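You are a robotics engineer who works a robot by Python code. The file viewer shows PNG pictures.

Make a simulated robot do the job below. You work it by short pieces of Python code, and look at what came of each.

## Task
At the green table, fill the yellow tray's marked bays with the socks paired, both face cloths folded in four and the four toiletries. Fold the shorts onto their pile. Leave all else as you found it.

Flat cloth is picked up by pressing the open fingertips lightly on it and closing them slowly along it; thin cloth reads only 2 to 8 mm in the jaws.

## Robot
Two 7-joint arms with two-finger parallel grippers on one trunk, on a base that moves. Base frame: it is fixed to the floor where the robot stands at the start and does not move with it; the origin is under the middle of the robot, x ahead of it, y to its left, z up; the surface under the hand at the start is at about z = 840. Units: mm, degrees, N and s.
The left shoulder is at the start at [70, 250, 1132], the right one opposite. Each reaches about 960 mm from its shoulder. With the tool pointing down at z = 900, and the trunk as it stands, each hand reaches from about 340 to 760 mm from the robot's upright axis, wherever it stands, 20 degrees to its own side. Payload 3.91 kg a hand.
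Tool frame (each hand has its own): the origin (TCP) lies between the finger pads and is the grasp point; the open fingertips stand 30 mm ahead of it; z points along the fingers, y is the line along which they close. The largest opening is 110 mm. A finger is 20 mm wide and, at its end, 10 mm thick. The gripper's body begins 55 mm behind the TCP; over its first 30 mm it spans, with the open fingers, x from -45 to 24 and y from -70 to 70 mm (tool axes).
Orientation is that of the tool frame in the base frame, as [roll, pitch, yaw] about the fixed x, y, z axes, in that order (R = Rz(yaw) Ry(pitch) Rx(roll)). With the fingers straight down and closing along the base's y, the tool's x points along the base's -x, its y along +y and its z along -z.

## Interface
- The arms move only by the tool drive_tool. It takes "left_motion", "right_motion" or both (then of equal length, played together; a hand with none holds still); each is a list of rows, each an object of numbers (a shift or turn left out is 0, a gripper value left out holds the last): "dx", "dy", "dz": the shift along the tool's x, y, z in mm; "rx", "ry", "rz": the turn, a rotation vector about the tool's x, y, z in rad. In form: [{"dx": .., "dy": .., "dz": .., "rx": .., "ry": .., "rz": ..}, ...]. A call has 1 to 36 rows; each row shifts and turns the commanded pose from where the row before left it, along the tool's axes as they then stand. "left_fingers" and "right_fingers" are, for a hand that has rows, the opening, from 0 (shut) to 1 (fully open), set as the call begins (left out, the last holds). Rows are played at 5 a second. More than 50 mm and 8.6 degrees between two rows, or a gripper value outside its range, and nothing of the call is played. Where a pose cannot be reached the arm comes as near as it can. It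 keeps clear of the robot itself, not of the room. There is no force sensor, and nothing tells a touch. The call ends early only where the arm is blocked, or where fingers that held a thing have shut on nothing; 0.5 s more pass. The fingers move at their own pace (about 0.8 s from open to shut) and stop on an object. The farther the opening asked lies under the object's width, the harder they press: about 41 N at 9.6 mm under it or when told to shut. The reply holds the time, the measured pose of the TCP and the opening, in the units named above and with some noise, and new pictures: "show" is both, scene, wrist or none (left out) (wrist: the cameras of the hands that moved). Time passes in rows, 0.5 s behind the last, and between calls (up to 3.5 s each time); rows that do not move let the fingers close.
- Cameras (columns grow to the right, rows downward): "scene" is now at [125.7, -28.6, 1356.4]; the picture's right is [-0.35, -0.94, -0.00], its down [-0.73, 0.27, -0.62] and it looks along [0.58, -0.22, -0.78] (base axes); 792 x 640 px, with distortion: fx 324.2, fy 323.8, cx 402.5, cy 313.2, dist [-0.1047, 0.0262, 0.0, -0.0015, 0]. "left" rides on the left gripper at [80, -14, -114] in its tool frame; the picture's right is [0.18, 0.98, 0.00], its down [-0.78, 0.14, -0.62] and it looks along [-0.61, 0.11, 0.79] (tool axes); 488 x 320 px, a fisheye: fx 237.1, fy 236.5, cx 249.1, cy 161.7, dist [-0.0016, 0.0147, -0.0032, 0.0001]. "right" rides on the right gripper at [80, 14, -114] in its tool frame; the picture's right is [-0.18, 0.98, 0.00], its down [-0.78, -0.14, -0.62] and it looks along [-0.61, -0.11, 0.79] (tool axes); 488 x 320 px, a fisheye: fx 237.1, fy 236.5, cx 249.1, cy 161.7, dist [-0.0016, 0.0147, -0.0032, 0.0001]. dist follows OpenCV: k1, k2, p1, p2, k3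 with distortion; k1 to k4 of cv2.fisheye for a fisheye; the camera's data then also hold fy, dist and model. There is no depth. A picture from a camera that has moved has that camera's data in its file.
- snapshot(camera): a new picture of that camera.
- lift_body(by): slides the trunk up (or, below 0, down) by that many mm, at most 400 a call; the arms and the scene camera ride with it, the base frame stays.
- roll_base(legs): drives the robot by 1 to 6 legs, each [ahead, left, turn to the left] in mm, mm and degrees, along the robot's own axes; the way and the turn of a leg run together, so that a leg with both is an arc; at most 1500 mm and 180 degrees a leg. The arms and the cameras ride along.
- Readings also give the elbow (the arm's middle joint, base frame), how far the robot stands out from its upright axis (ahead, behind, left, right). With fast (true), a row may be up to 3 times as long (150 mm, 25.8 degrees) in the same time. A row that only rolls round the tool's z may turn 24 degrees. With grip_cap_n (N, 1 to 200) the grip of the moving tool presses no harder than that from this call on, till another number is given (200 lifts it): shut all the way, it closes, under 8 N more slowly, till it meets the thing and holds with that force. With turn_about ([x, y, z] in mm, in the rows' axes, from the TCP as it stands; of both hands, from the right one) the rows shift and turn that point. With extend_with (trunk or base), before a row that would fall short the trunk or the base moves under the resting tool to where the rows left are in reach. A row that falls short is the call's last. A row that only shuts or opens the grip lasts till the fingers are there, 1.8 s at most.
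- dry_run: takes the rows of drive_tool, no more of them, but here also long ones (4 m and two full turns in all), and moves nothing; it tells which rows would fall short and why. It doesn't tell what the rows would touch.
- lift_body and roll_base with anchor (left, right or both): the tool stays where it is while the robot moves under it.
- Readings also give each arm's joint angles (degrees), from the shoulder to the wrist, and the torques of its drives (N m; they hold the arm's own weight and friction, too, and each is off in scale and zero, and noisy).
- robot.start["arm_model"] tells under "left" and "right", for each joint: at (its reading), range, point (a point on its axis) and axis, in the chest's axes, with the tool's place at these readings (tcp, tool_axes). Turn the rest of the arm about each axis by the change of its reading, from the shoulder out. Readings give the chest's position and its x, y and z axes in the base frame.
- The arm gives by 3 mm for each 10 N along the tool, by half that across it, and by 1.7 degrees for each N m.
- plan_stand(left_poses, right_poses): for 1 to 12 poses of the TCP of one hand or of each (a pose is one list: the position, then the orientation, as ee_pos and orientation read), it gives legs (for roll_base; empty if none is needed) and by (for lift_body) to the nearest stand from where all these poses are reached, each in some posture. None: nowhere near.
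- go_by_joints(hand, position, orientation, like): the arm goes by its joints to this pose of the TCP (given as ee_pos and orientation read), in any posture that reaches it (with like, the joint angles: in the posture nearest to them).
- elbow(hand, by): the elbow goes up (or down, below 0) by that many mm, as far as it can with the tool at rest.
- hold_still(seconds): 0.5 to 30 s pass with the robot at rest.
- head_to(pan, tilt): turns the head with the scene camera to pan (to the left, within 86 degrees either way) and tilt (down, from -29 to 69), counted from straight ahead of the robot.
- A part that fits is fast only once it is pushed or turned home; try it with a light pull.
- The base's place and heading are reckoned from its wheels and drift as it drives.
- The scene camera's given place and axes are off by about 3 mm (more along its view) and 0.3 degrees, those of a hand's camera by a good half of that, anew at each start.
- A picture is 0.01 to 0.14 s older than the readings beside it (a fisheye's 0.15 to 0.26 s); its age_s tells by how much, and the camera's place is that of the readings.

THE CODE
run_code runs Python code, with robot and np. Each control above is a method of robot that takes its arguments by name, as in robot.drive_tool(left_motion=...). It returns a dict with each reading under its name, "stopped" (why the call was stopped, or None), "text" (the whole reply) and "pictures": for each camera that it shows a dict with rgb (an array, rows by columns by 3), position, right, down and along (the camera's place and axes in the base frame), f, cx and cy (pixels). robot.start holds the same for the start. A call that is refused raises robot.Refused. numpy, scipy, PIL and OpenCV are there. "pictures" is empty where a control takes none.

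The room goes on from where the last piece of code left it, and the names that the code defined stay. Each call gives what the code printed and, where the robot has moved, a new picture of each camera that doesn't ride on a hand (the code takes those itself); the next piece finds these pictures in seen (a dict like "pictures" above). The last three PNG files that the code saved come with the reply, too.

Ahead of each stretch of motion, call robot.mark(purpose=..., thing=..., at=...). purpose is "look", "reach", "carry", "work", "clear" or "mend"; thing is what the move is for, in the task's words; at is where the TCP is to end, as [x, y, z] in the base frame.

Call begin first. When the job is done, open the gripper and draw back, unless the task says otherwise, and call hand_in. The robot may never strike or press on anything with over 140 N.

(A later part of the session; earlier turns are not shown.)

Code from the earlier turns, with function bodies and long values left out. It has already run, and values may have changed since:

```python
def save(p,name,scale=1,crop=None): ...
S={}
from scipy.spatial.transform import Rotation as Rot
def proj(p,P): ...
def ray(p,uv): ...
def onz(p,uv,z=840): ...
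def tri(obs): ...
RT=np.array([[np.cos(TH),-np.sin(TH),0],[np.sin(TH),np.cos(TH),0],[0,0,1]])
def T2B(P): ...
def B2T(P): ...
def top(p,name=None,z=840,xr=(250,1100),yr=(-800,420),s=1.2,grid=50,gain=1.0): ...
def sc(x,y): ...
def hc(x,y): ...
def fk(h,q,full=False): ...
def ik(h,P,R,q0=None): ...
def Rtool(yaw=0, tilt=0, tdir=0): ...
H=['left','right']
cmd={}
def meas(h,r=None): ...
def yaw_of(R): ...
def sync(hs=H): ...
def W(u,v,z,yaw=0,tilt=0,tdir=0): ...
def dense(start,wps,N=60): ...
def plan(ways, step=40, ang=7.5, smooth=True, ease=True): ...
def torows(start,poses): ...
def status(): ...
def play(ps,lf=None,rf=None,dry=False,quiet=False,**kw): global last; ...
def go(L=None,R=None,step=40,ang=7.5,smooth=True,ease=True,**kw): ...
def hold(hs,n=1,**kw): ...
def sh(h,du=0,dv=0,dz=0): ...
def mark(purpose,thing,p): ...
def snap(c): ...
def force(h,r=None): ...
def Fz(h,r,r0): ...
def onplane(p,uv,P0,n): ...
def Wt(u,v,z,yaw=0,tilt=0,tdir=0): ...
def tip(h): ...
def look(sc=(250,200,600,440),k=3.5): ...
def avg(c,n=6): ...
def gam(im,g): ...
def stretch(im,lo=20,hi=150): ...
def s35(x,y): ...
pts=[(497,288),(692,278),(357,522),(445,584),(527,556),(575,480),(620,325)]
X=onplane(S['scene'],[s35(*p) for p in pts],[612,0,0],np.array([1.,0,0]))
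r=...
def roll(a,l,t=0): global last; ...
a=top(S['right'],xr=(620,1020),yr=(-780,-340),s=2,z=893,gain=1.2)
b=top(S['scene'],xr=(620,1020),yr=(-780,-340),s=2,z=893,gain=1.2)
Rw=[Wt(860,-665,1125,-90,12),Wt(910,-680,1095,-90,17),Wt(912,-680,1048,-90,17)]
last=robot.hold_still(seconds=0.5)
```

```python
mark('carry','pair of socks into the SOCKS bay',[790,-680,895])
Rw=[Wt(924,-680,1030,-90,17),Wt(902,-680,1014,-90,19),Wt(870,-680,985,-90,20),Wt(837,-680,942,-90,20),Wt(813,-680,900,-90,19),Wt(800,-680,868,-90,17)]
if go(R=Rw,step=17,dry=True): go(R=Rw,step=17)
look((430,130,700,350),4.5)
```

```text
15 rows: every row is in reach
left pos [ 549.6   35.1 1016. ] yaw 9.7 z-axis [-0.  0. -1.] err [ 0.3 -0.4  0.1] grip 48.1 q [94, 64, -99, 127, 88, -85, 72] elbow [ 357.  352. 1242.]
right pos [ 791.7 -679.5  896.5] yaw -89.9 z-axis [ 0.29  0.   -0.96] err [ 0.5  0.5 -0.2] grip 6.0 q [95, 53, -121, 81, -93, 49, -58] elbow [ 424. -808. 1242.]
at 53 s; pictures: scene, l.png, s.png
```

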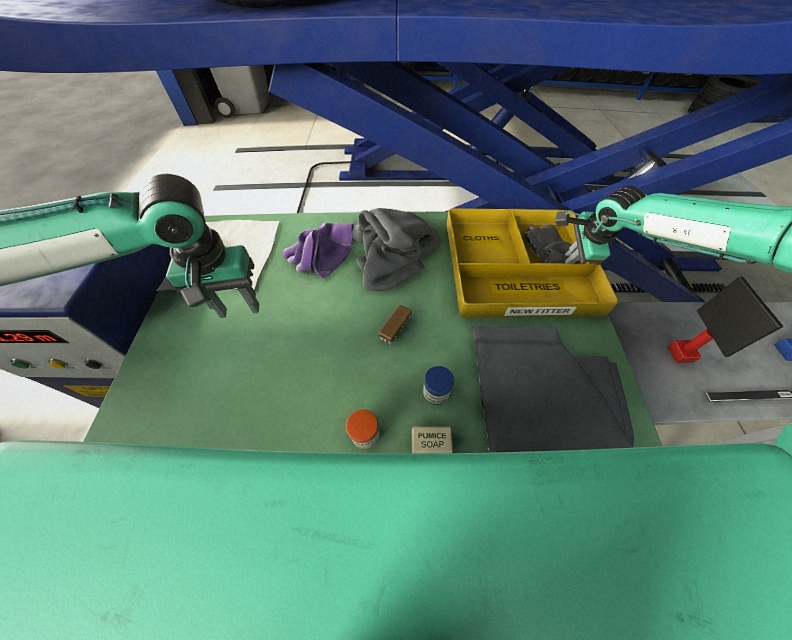

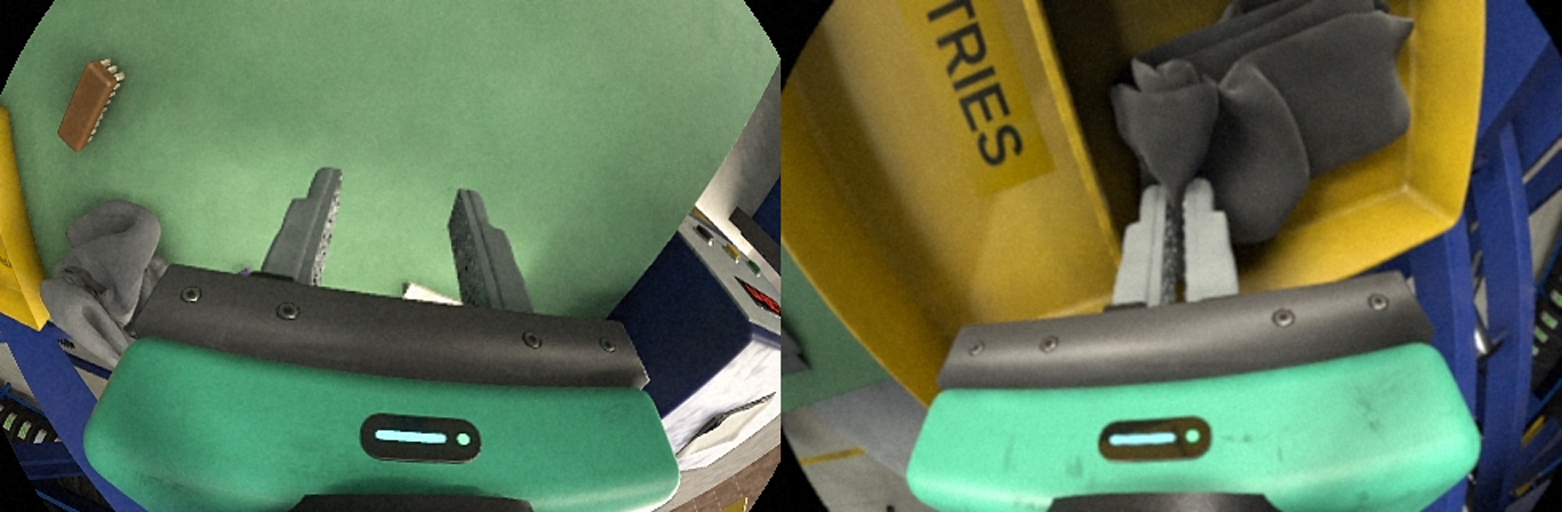

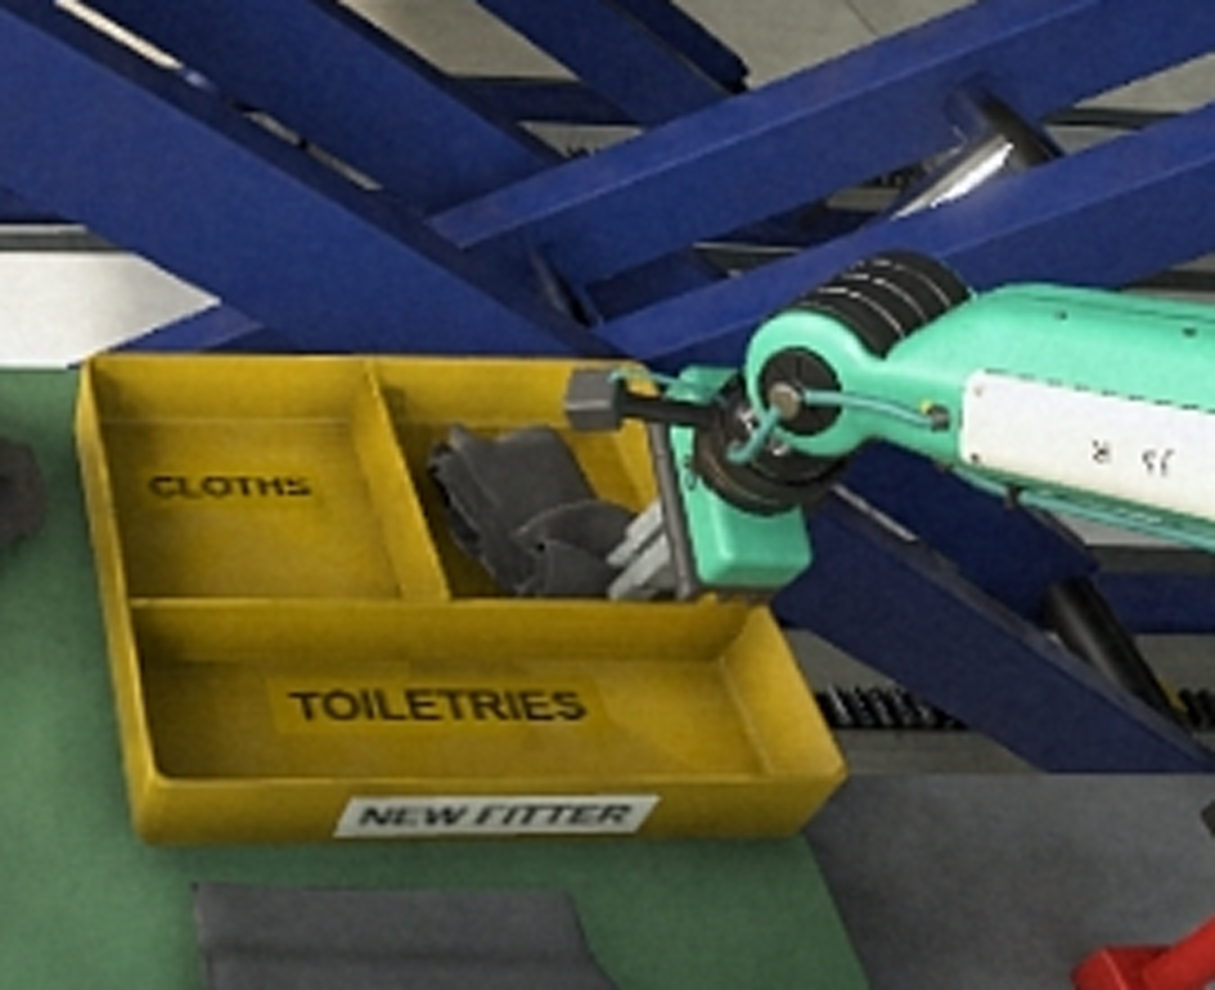

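```python
mark('clear','pair of socks',[790,-670,985])
go(R=[Wt(798,-680,869,-90,11)],rf=24,quiet=True)
go(R=[Wt(796,-680,910,-90,8),Wt(790,-660,960,-90,5)],step=25)
look((430,130,700,350),4.5)
```

```text
left pos [ 549.7   35.1 1015.9] yaw 9.7 z-axis [-0.  0. -1.] err [ 0.4 -0.4  0. ] grip 48.1 q [94, 64, -99, 127, 88, -85, 72] elbow [ 357.  352. 1243.]
right pos [ 788.2 -660.4  989.8] yaw -90.1 z-axis [ 0.09  0.   -1.  ] err [ 0.8 -0.4 -0.1] grip 24.0 q [102, 50, -118, 79, -80, 69, -64] elbow [ 437. -795. 1282.]
at 55 s; pictures: scene, l.png, s.png
```

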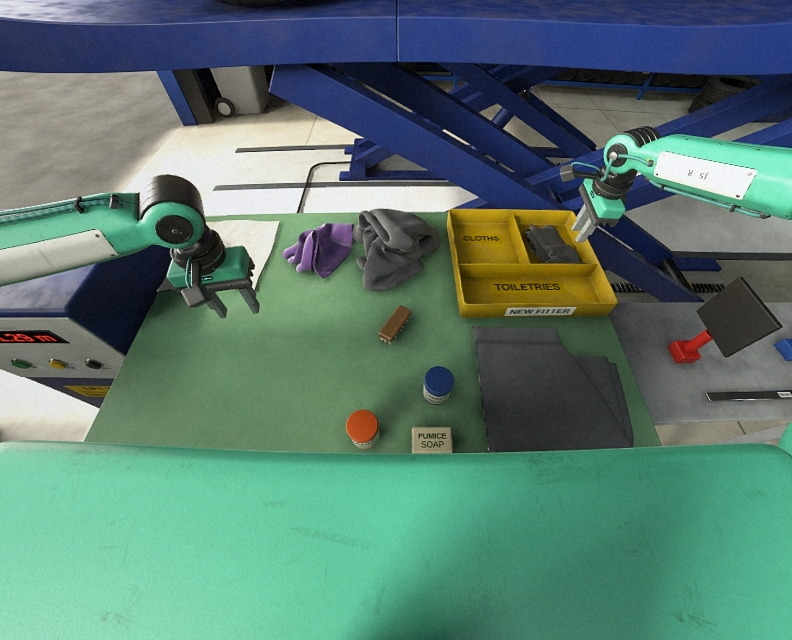

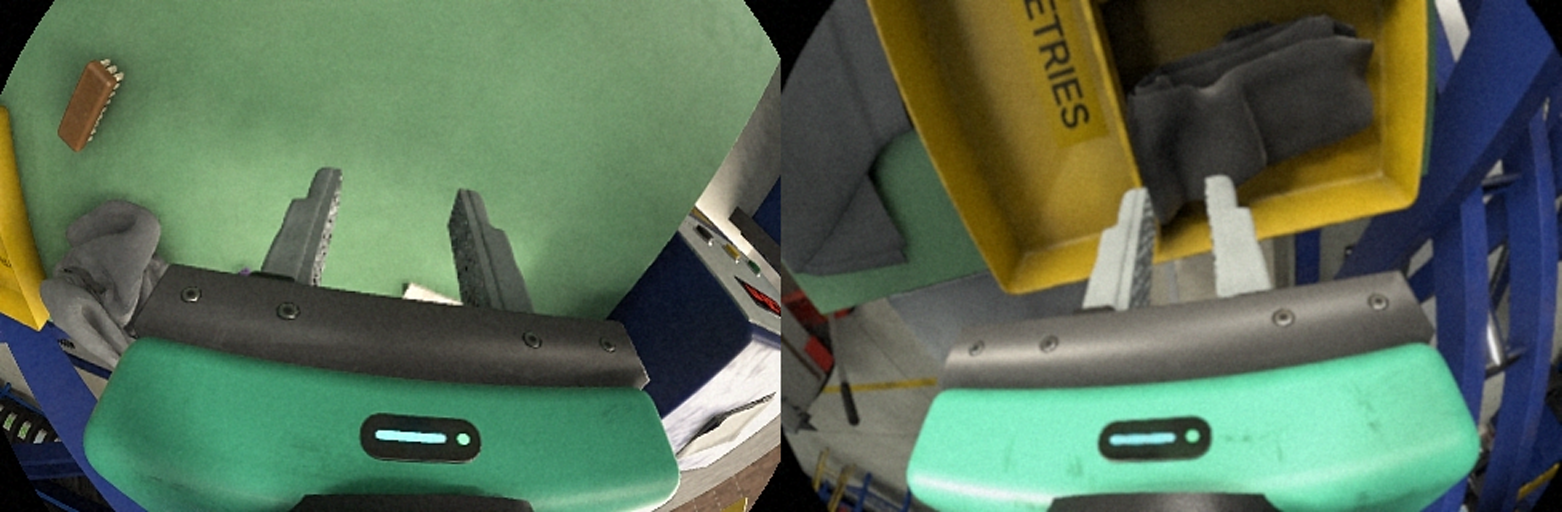

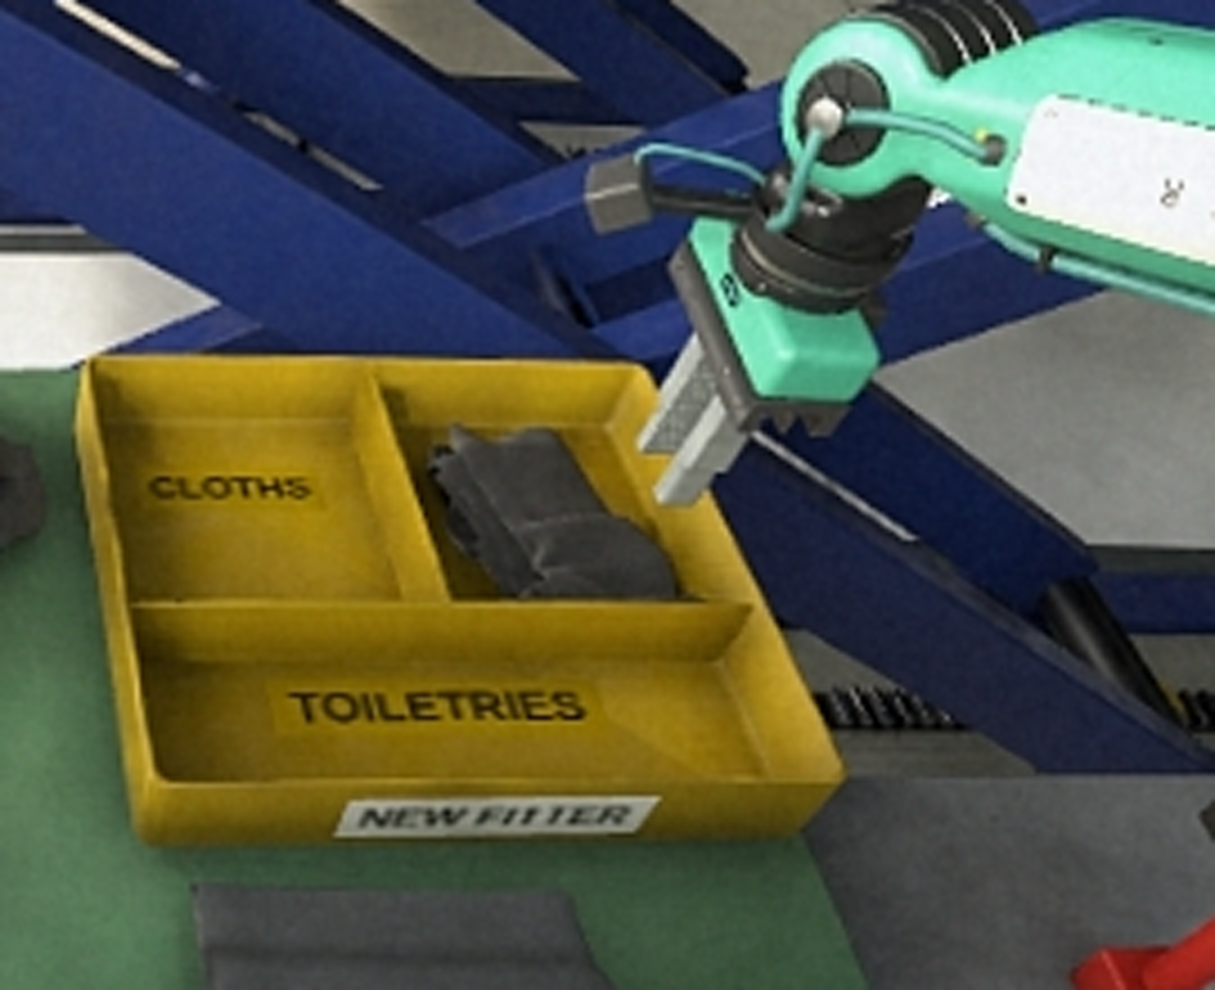

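```python
S['scene']=avg('scene',3)
p0=robot.start['pictures']['scene']
for o in [[(p0,(196,260)),(S['a'],(204,275)),(S['scene'],(68,313))],[(p0,(249,167)),(S['a'],(249,179))]]:
    X,e=tri(o);print(B2T(X).round(),e)
print('leg',B2T(onz(p0,[(319,494)],0)).round())
Lw=[W(650,130,960,5),W(738,188,885,0)]
go(L=Lw,dry=True)
top(S['scene'],'s.png',xr=(680,1060),yr=(-380,130),s=2.8,z=850,gain=1.2)
```

```text
[558. 411. 969.] [array([-2.5, -0.7]), array([ 1.4, -0.8]), array([1.1, 1.3])]
[881. 408. 982.] [array([-0.7, -0. ]), array([ 0.7, -0. ])]
leg [[323. 338.   0.]]
8 rows: every row is in reach
at 55 s; pictures: scene, s.png
```

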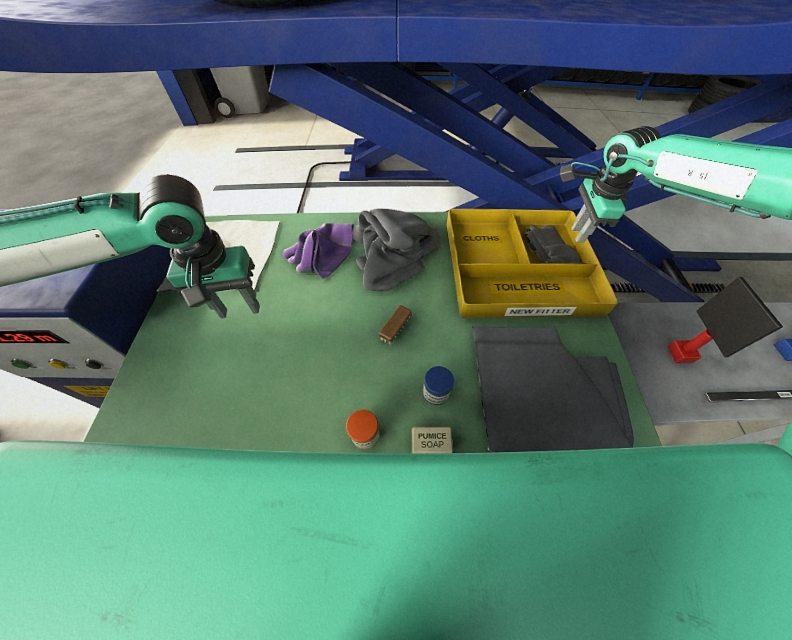

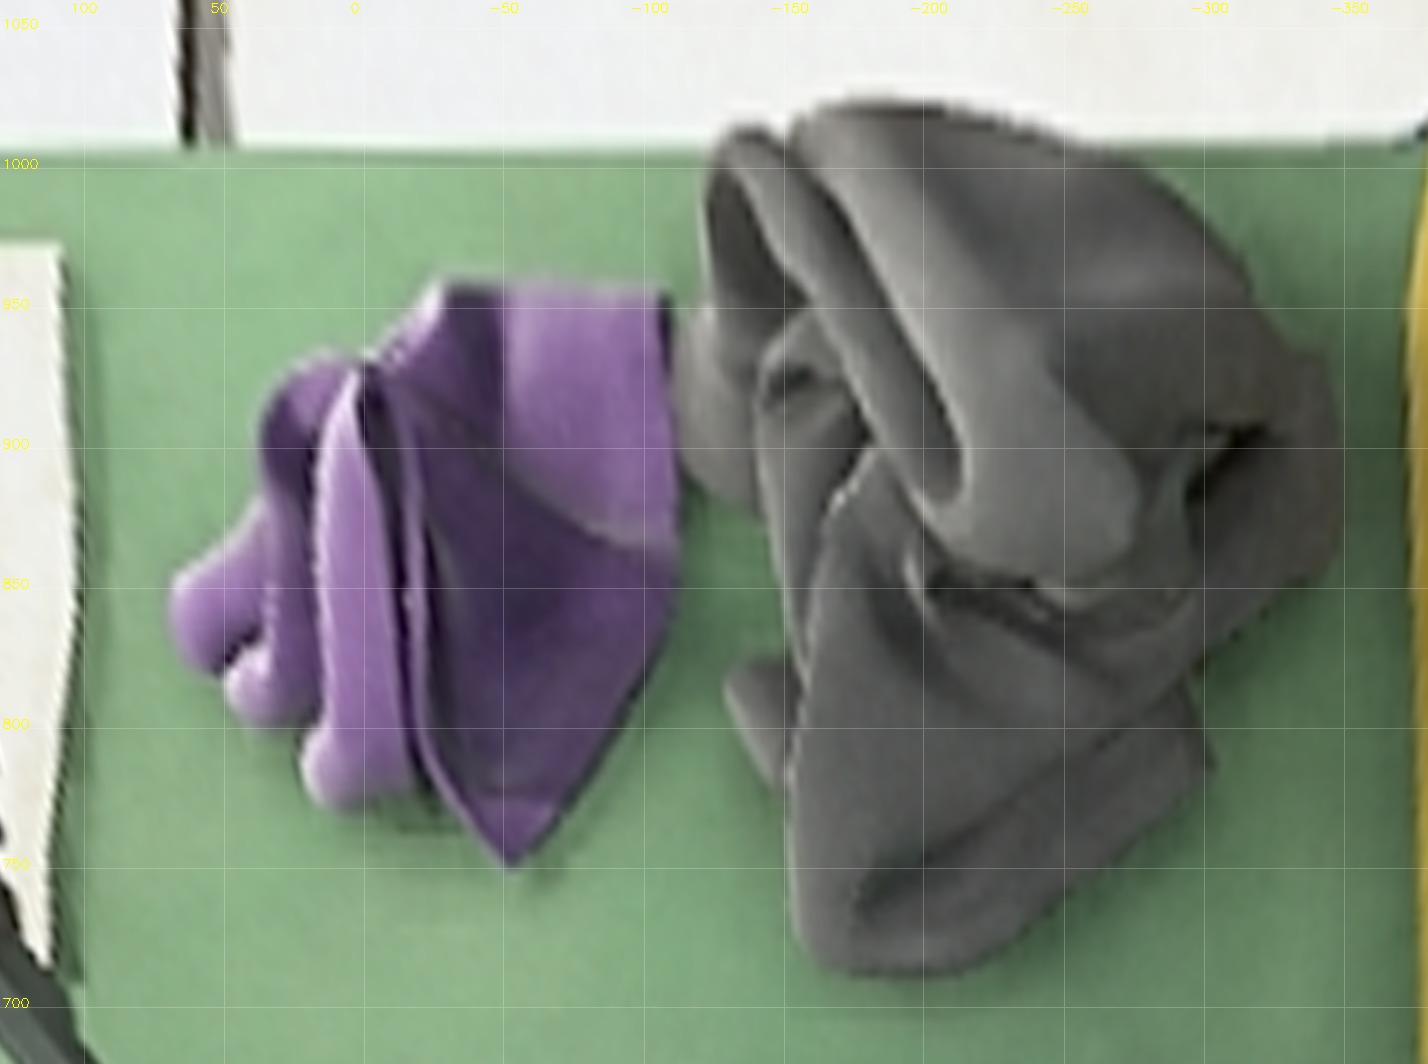

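```python
def press(hs,zg,pen=2.0,step=6,it=3,axis=None):
    # from just above: go down to guess zg (dict), then trim so the arm is deflected by about pen mm
    r0=last; e0={h:meas(h)[0][2]-cmd[h][0][2] for h in hs}
    z={h:zg[h]-e0[h]-pen for h in hs}
    for k in range(it):
        ways={h:[(np.r_[cmd[h][0][:2],z[h]],cmd[h][1])] for h in hs}
        play(plan(ways,step=step,ease=False),quiet=True)
        ok=True
        for h in hs:
            d=meas(h)[0][2]-cmd[h][0][2]-e0[h]; F=Fz(h,last,r0)[2]
            print(h,'z %.1f defl %.1f F %.1f'%(meas(h)[0][2],d,F))
            d=(d+F*.33)/2
            if d<pen*.55: z[h]-=(pen-d) if d>.5 else pen+.5; ok=False
            elif d>pen+2.0: z[h]+=d-pen; ok=False
        if ok: return True
    return False
mark('reach','white face cloth',[738,188,870])
Lw=[W(660,135,955,5),W(735,186,900,0),W(738,188,879,0)]
Rw=[W(700,-520,1030,-90),W(620,-400,1030,-90),W(600,-370,1025,-90)]
if go(L=Lw,R=Rw,dry=True): go(L=Lw,R=Rw,lf=110,rf=40)
S['left']=snap('left')
top(S['left'],'l.png',xr=(650,900),yr=(50,400),s=3,z=841)
press(['left'],{'left':869},pen=2.3)
```

```text
10 rows: every row is in reach
left pos [738.  188.5 878.7] yaw 0.2 z-axis [ 0.  0. -1.] err [ 0.   0.5 -0.3] grip 109.9 q [82, 55, -102, 80, 88, -71, 25] elbow [ 408.  317. 1194.]
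right pos [ 601.4 -369.8 1024.4] yaw -90.1 z-axis [ 0. -0. -1.] err [ 1.4  0.2 -0.6] grip 40.0 q [110, 33, -116, 115, -81, 70, -13] elbow [ 496. -705. 1342.]
left z 870.5 defl 3.8 F 5.5
at 59 s; pictures: scene, l.png
```

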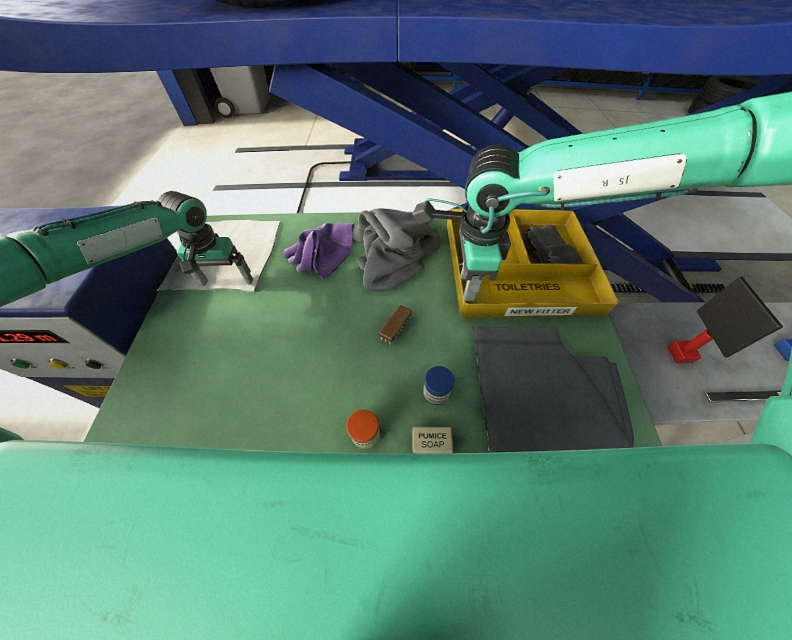

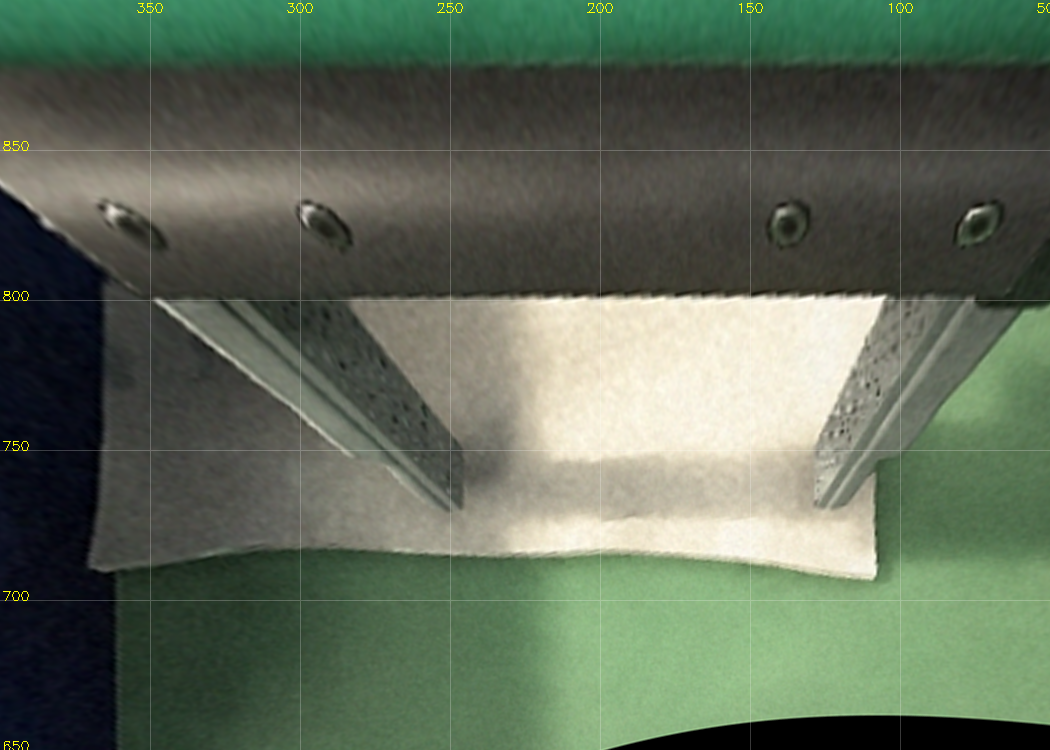

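```python
z=cmd['left'][0][2]
mark('carry','white face cloth to the free area',[425,65,869])
Lw=[W(615,181,z,0),W(520,137,z-.5,0),W(425,65,z-.7,0)]
if go(L=Lw,step=25,dry=True): go(L=Lw,step=25)
S['scene']=snap('scene')
top(S['scene'],'s.png',xr=(330,1050),yr=(-380,400),s=1.6,z=842)
```

```text
15 rows: every row is in reach
left pos [426.6  65.9 870.1] yaw 0.1 z-axis [ 0.01 -0.   -1.  ] err [1.6 0.9 3.8] grip 109.9 q [74, 75, -110, 138, 60, -71, 69] elbow [ 281.  381. 1192.]
right pos [ 601.2 -370.2 1024.2] yaw -90.1 z-axis [ 0. -0. -1.] err [ 1.2 -0.2 -0.8] grip 40.0 q [110, 33, -116, 115, -81, 70, -13] elbow [ 496. -705. 1341.]
at 62 s; pictures: scene, s.png
```

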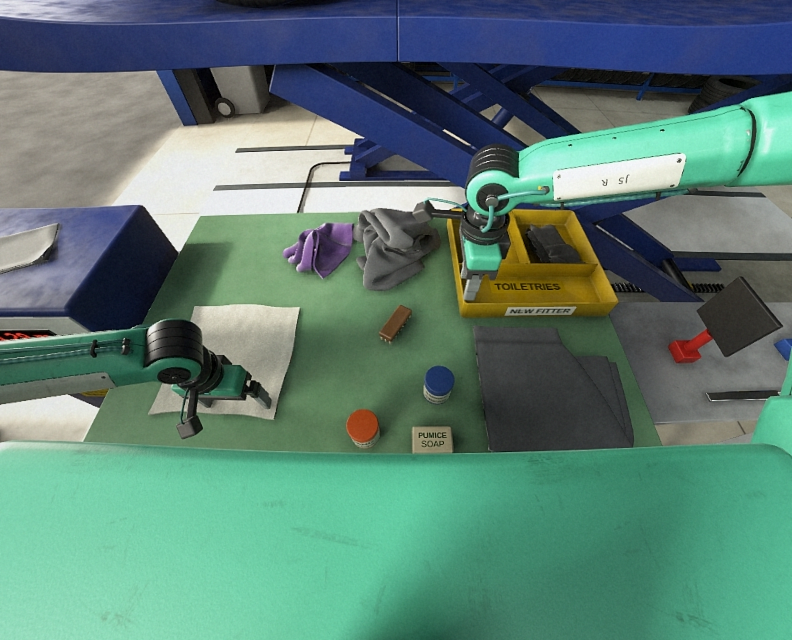

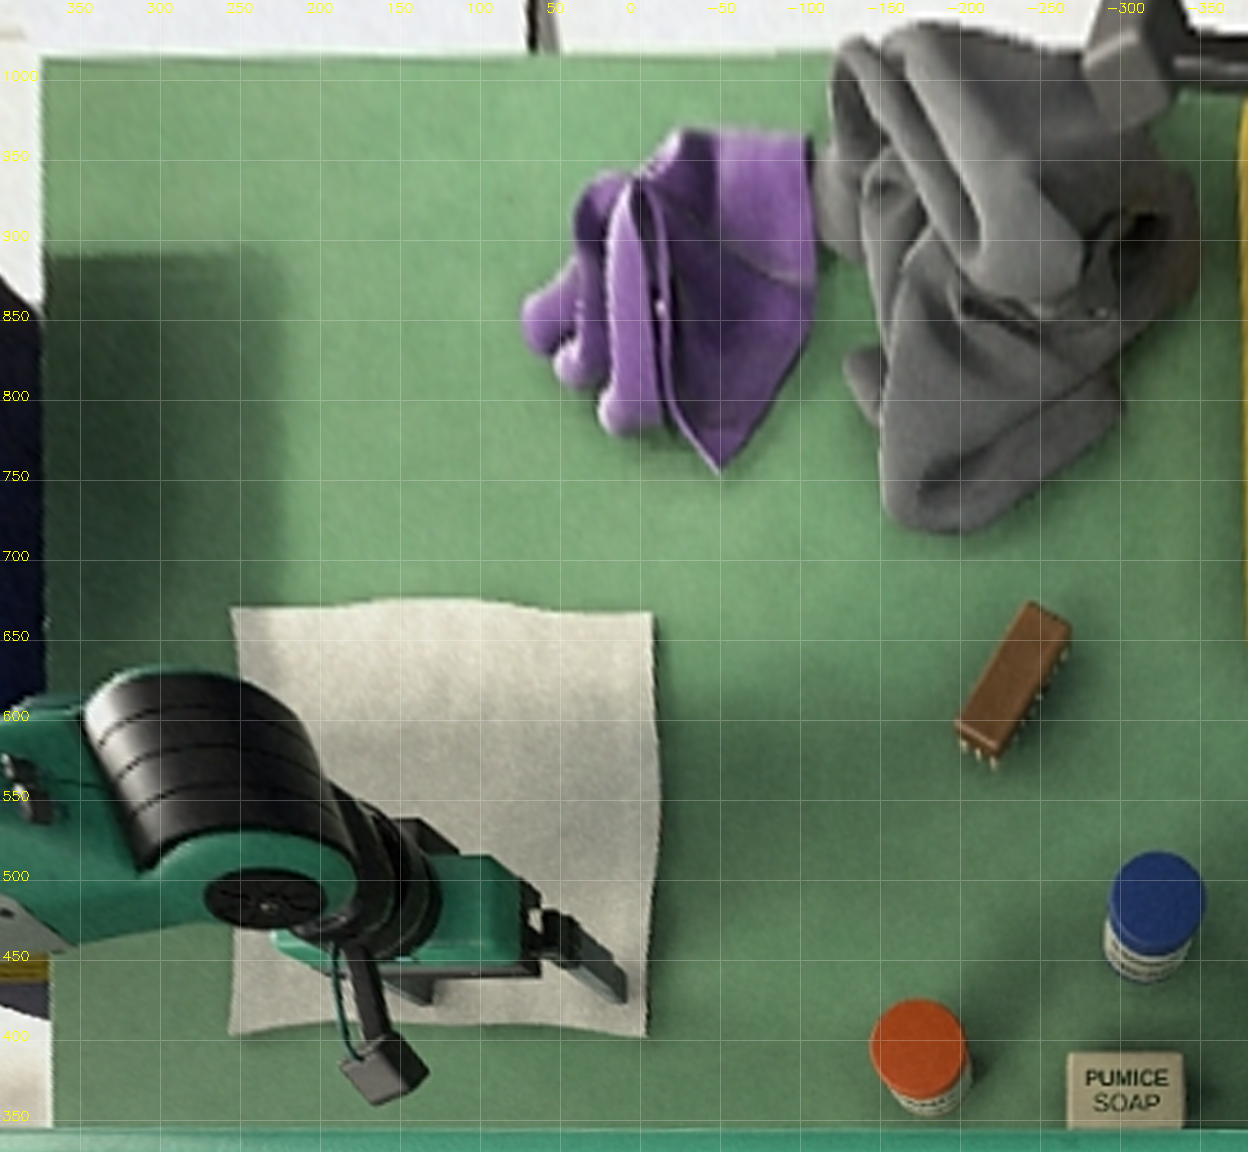

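```python
mark('reach','white face cloth, middle line',[535,120,870])
Lw=[W(432,72,895,-5),W(500,170,925,-55),W(535,218,900,-88),W(535,220,880,-90)]
Rw=[W(595,-330,1020,-90),W(555,-120,980,-90),W(536,12,915,-90),W(535,20,880,-90)]
if go(L=Lw,R=Rw,dry=True): go(L=Lw,R=Rw,lf=None,rf=38)
hold(['left'],1,lf=38,quiet=True)
for c in H: S[c]=snap(c)
a=top(S['left'],xr=(370,700),yr=(-50,300),s=2.2,z=842);b=top(S['right'],xr=(370,700),yr=(-50,300),s=2.2,z=842)
save(np.hstack([a,b]),'l.png')
```

```text
14 rows: every row is in reach
left pos [535.  220.8 879.4] yaw -90.2 z-axis [ 0. -0. -1.] err [-0.   0.8 -0.6] grip 109.9 q [84, 82, -108, 114, 78, -68, -56] elbow [ 239.  393. 1217.]
right pos [537.1  20.3 879.2] yaw -90.2 z-axis [-0.  0. -1.] err [ 2.1  0.3 -0.8] grip 37.0 q [86, -22, -112, 70, -86, 69, 3] elbow [ 531. -331. 1199.]
at 68 s; pictures: scene, l.png
```

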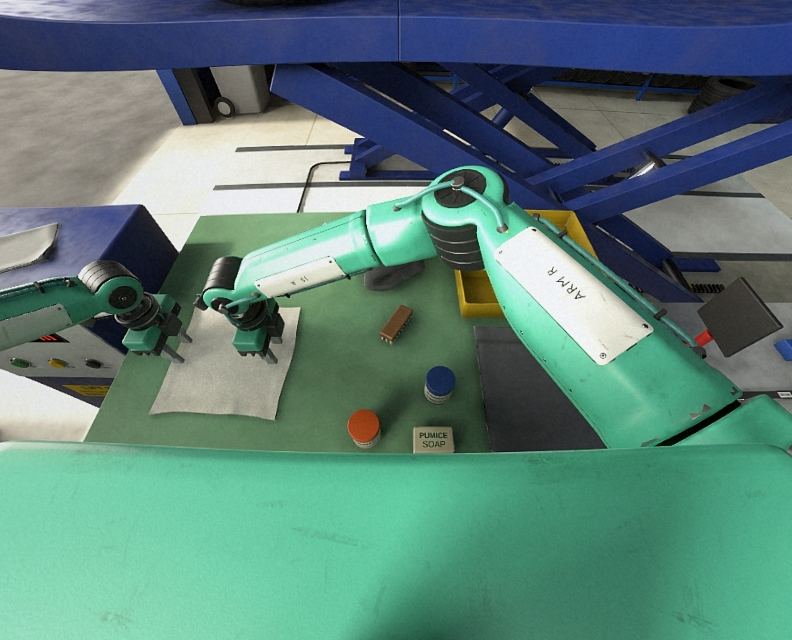

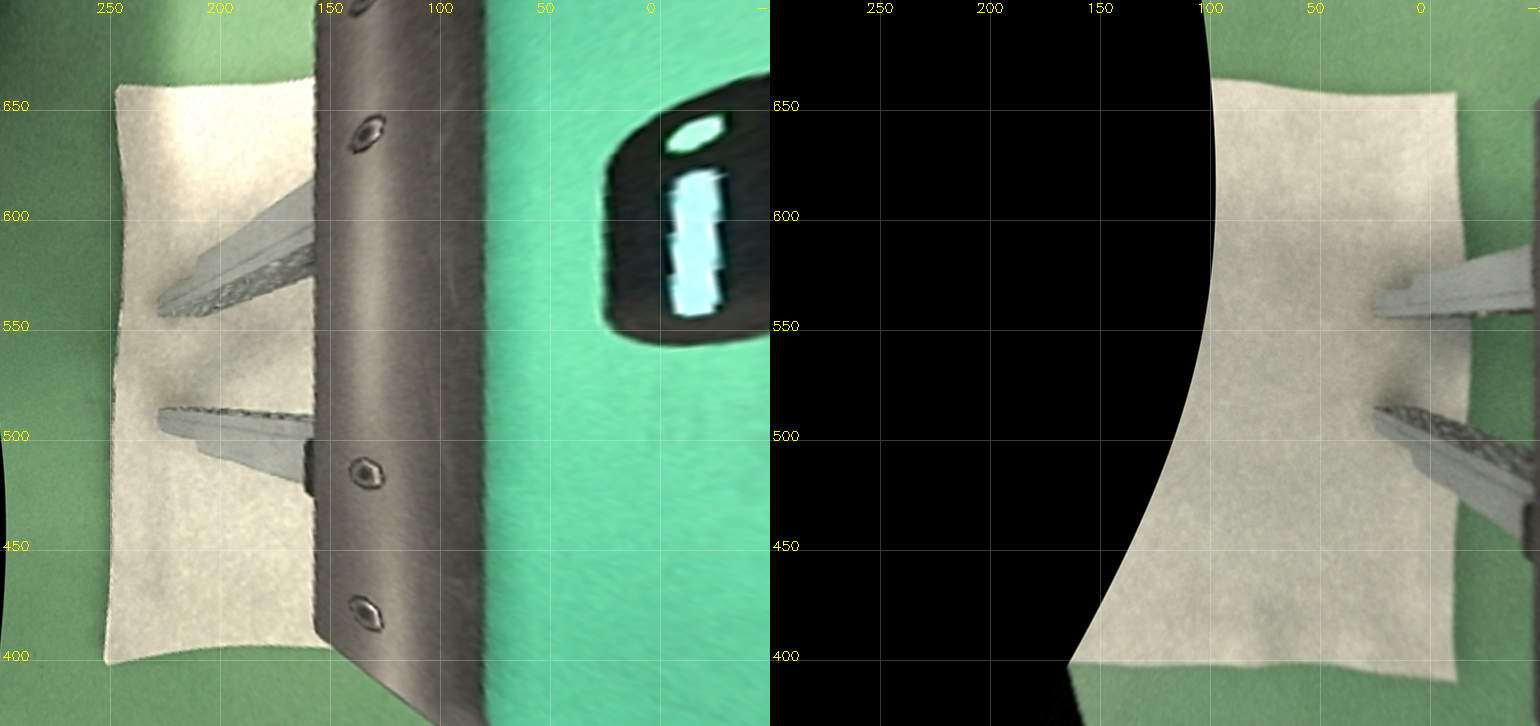

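```python
def fold_path(uL,vL,uR,vR,dv,u1,Lh=118):
    # lift, carry out, trail back toward the robot; u1 = final tip u
    seq=[(0,0,60,0),(.55,.6,Lh+22,5),(1,1,Lh+8,12)]
    Lw=[];Rw=[];u0=u1+Lh+22
    for a,b,hh,tl in seq:
        Lw.append(Wt(uL+a*(u0-uL),vL+b*dv,840+hh,-90,tl)); Rw.append(Wt(uR+a*(u0+(uR-uL)-uR),vR+b*dv,840+hh,-90,tl))
    for du,hh,tl in [(-25,Lh-7,20),(-60,Lh-30,30),(-100,52,40),(-(Lh+22),22,45)]:
        Lw.append(Wt(u0+du,vL+dv,840+hh,-90,tl)); Rw.append(Wt(u0+du+uR-uL,vR+dv,840+hh,-90,tl))
    return Lw,Rw
for dv,u1 in [(-70,545),(-90,545)]:
    Lw,Rw=fold_path(532,216,526,20,dv,u1); go(L=Lw,R=Rw,step=22,dry=True)
```

```text
22 rows: every row is in reach
22 rows: every row is in reach
at 68 s; pictures: scene
```

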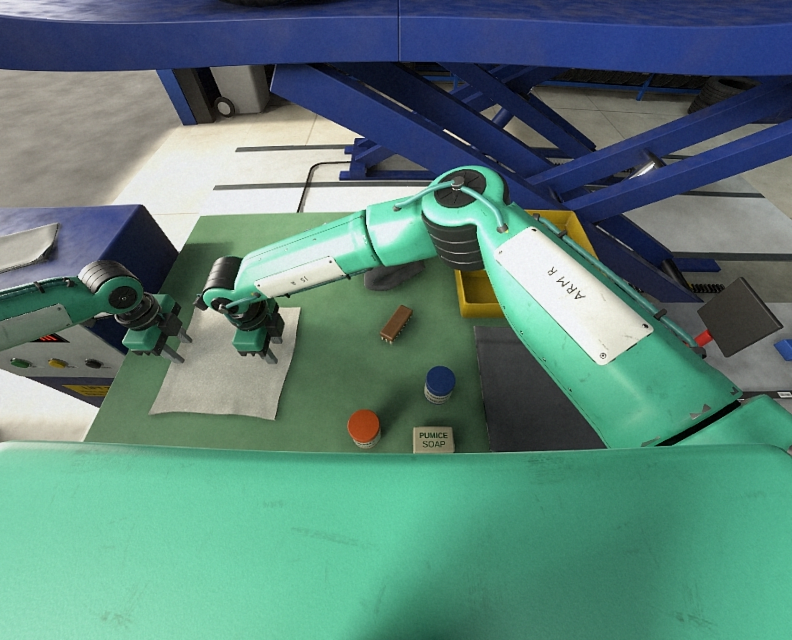

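```python
mark('reach','white face cloth, middle line',[529,118,870])
go(L=[W(532,216,876,-90)],R=[W(525,20,876,-90)],quiet=True)
press(H,{'left':870,'right':870.3},pen=2.0)
hold(H,1,lf=0,rf=0,grip_cap_n=7.5)
look((100,230,420,440),4)
```

```text
left z 870.6 defl 2.6 F 2.6
right z 873.1 defl 4.8 F 10.8
left z 870.4 defl 2.4 F 2.5
right z 873.2 defl 2.7 F 5.4
left pos [532.  216.3 870.4] yaw -90.1 z-axis [-0. -0. -1.] err [-0.   0.3  1.9] grip 4.1 q [82, 82, -109, 114, 77, -66, -55] elbow [ 243.  393. 1214.]
right pos [526.2  20.7 873.2] yaw -90.0 z-axis [-0.  0. -1.] err [1.2 0.7 2.3] grip 5.1 q [84, -22, -111, 71, -89, 70, 4] elbow [ 530. -331. 1189.]
at 73 s; pictures: scene, l.png, s.png
```

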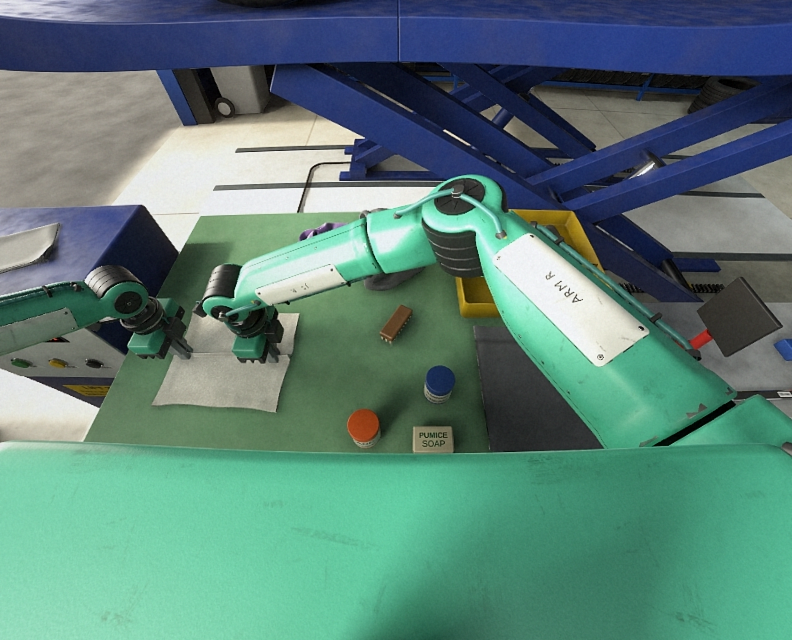

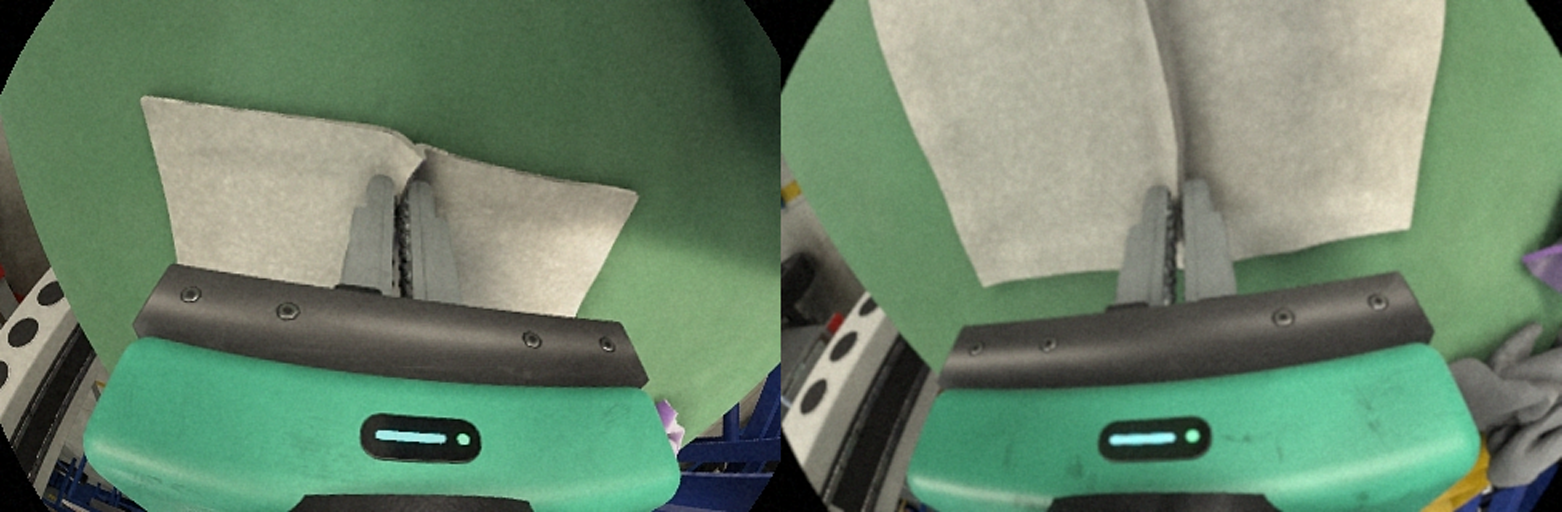

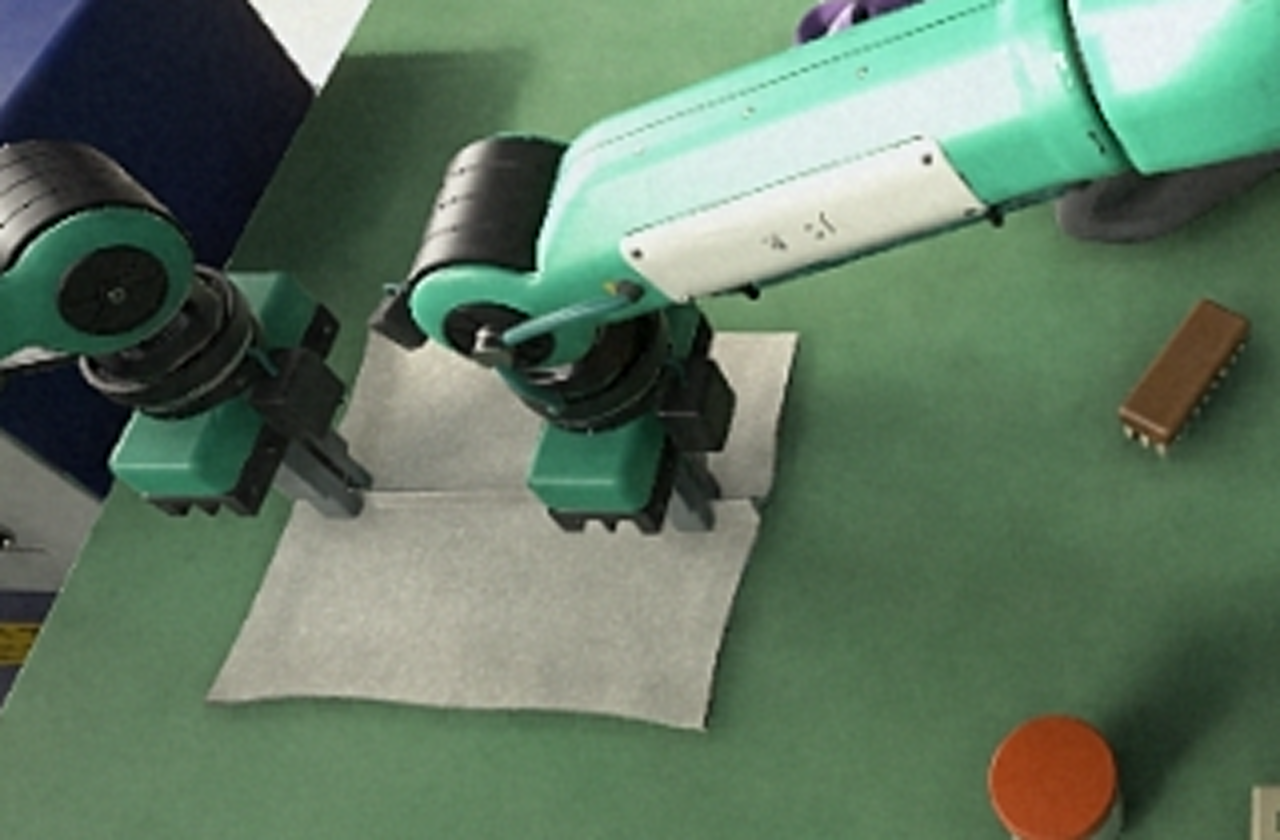

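```python
Lw,Rw=fold_path(532,216,525,20,-70,545,Lh=116)
mark('work','white face cloth, first fold',Lw[-1][0]*.5+Rw[-1][0]*.5)
go(L=Lw[:3],R=Rw[:3],step=24,grip_cap_n=25,quiet=True)
a=snap('left');b=snap('right');c=snap('scene')
save(np.hstack([a['rgb'],b['rgb']]),'l.png',1.6);save(c,'s.png',4,(100,150,420,400))
```

```text
at 77 s; pictures: scene, l.png, s.png
```

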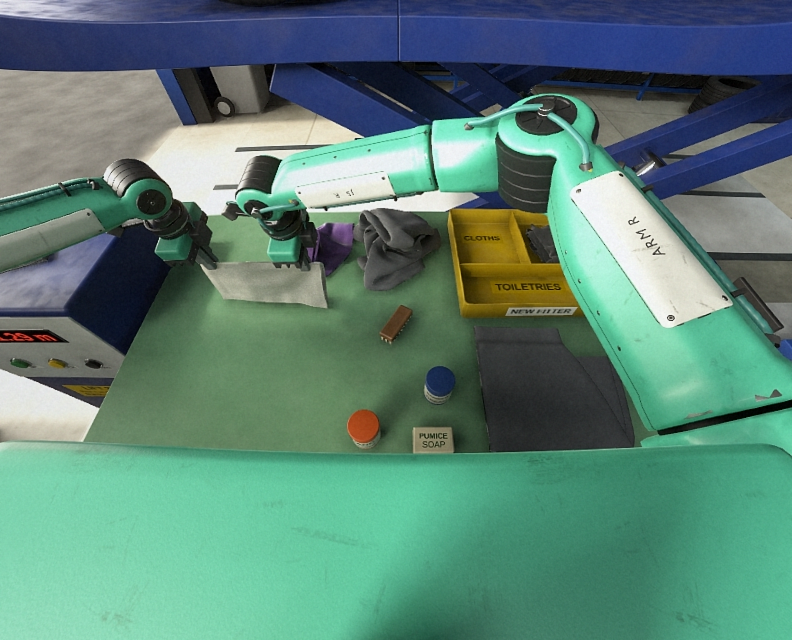

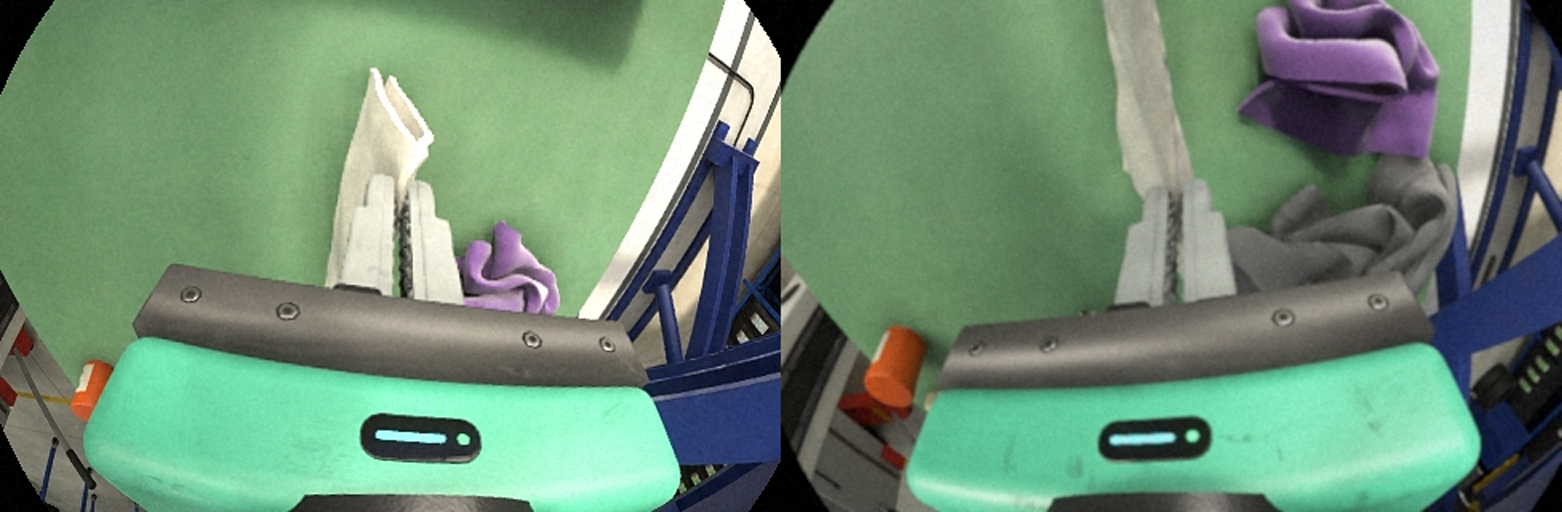

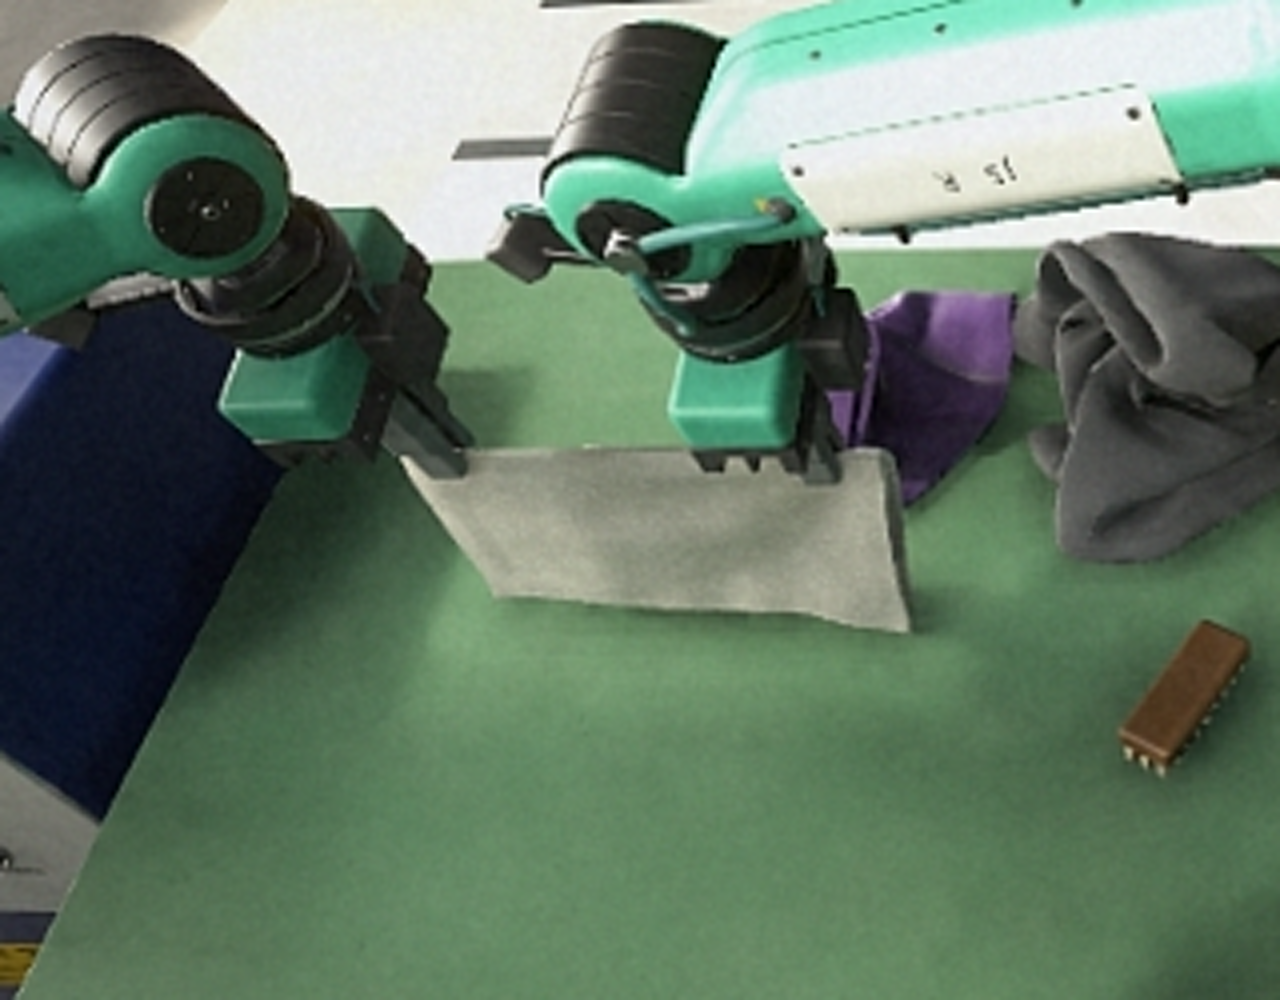

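```python
go(L=Lw[3:],R=Rw[3:],step=18,ang=6)
look((100,230,420,440),4)
```

```text
left pos [523.6 146.5 883.2] yaw -89.8 z-axis [ 0.71  0.   -0.71] err [-0.2  0.5 -0. ] grip 4.2 q [72, 88, -116, 134, 0, -47, 1] elbow [ 197.  398. 1211.]
right pos [518.2 -49.7 882.5] yaw -90.0 z-axis [ 0.7   0.   -0.71] err [ 1.4  0.3 -0.7] grip 4.1 q [83, -19, -118, 97, -138, 91, 39] elbow [ 536. -351. 1178.]
at 81 s; pictures: scene, l.png, s.png
```

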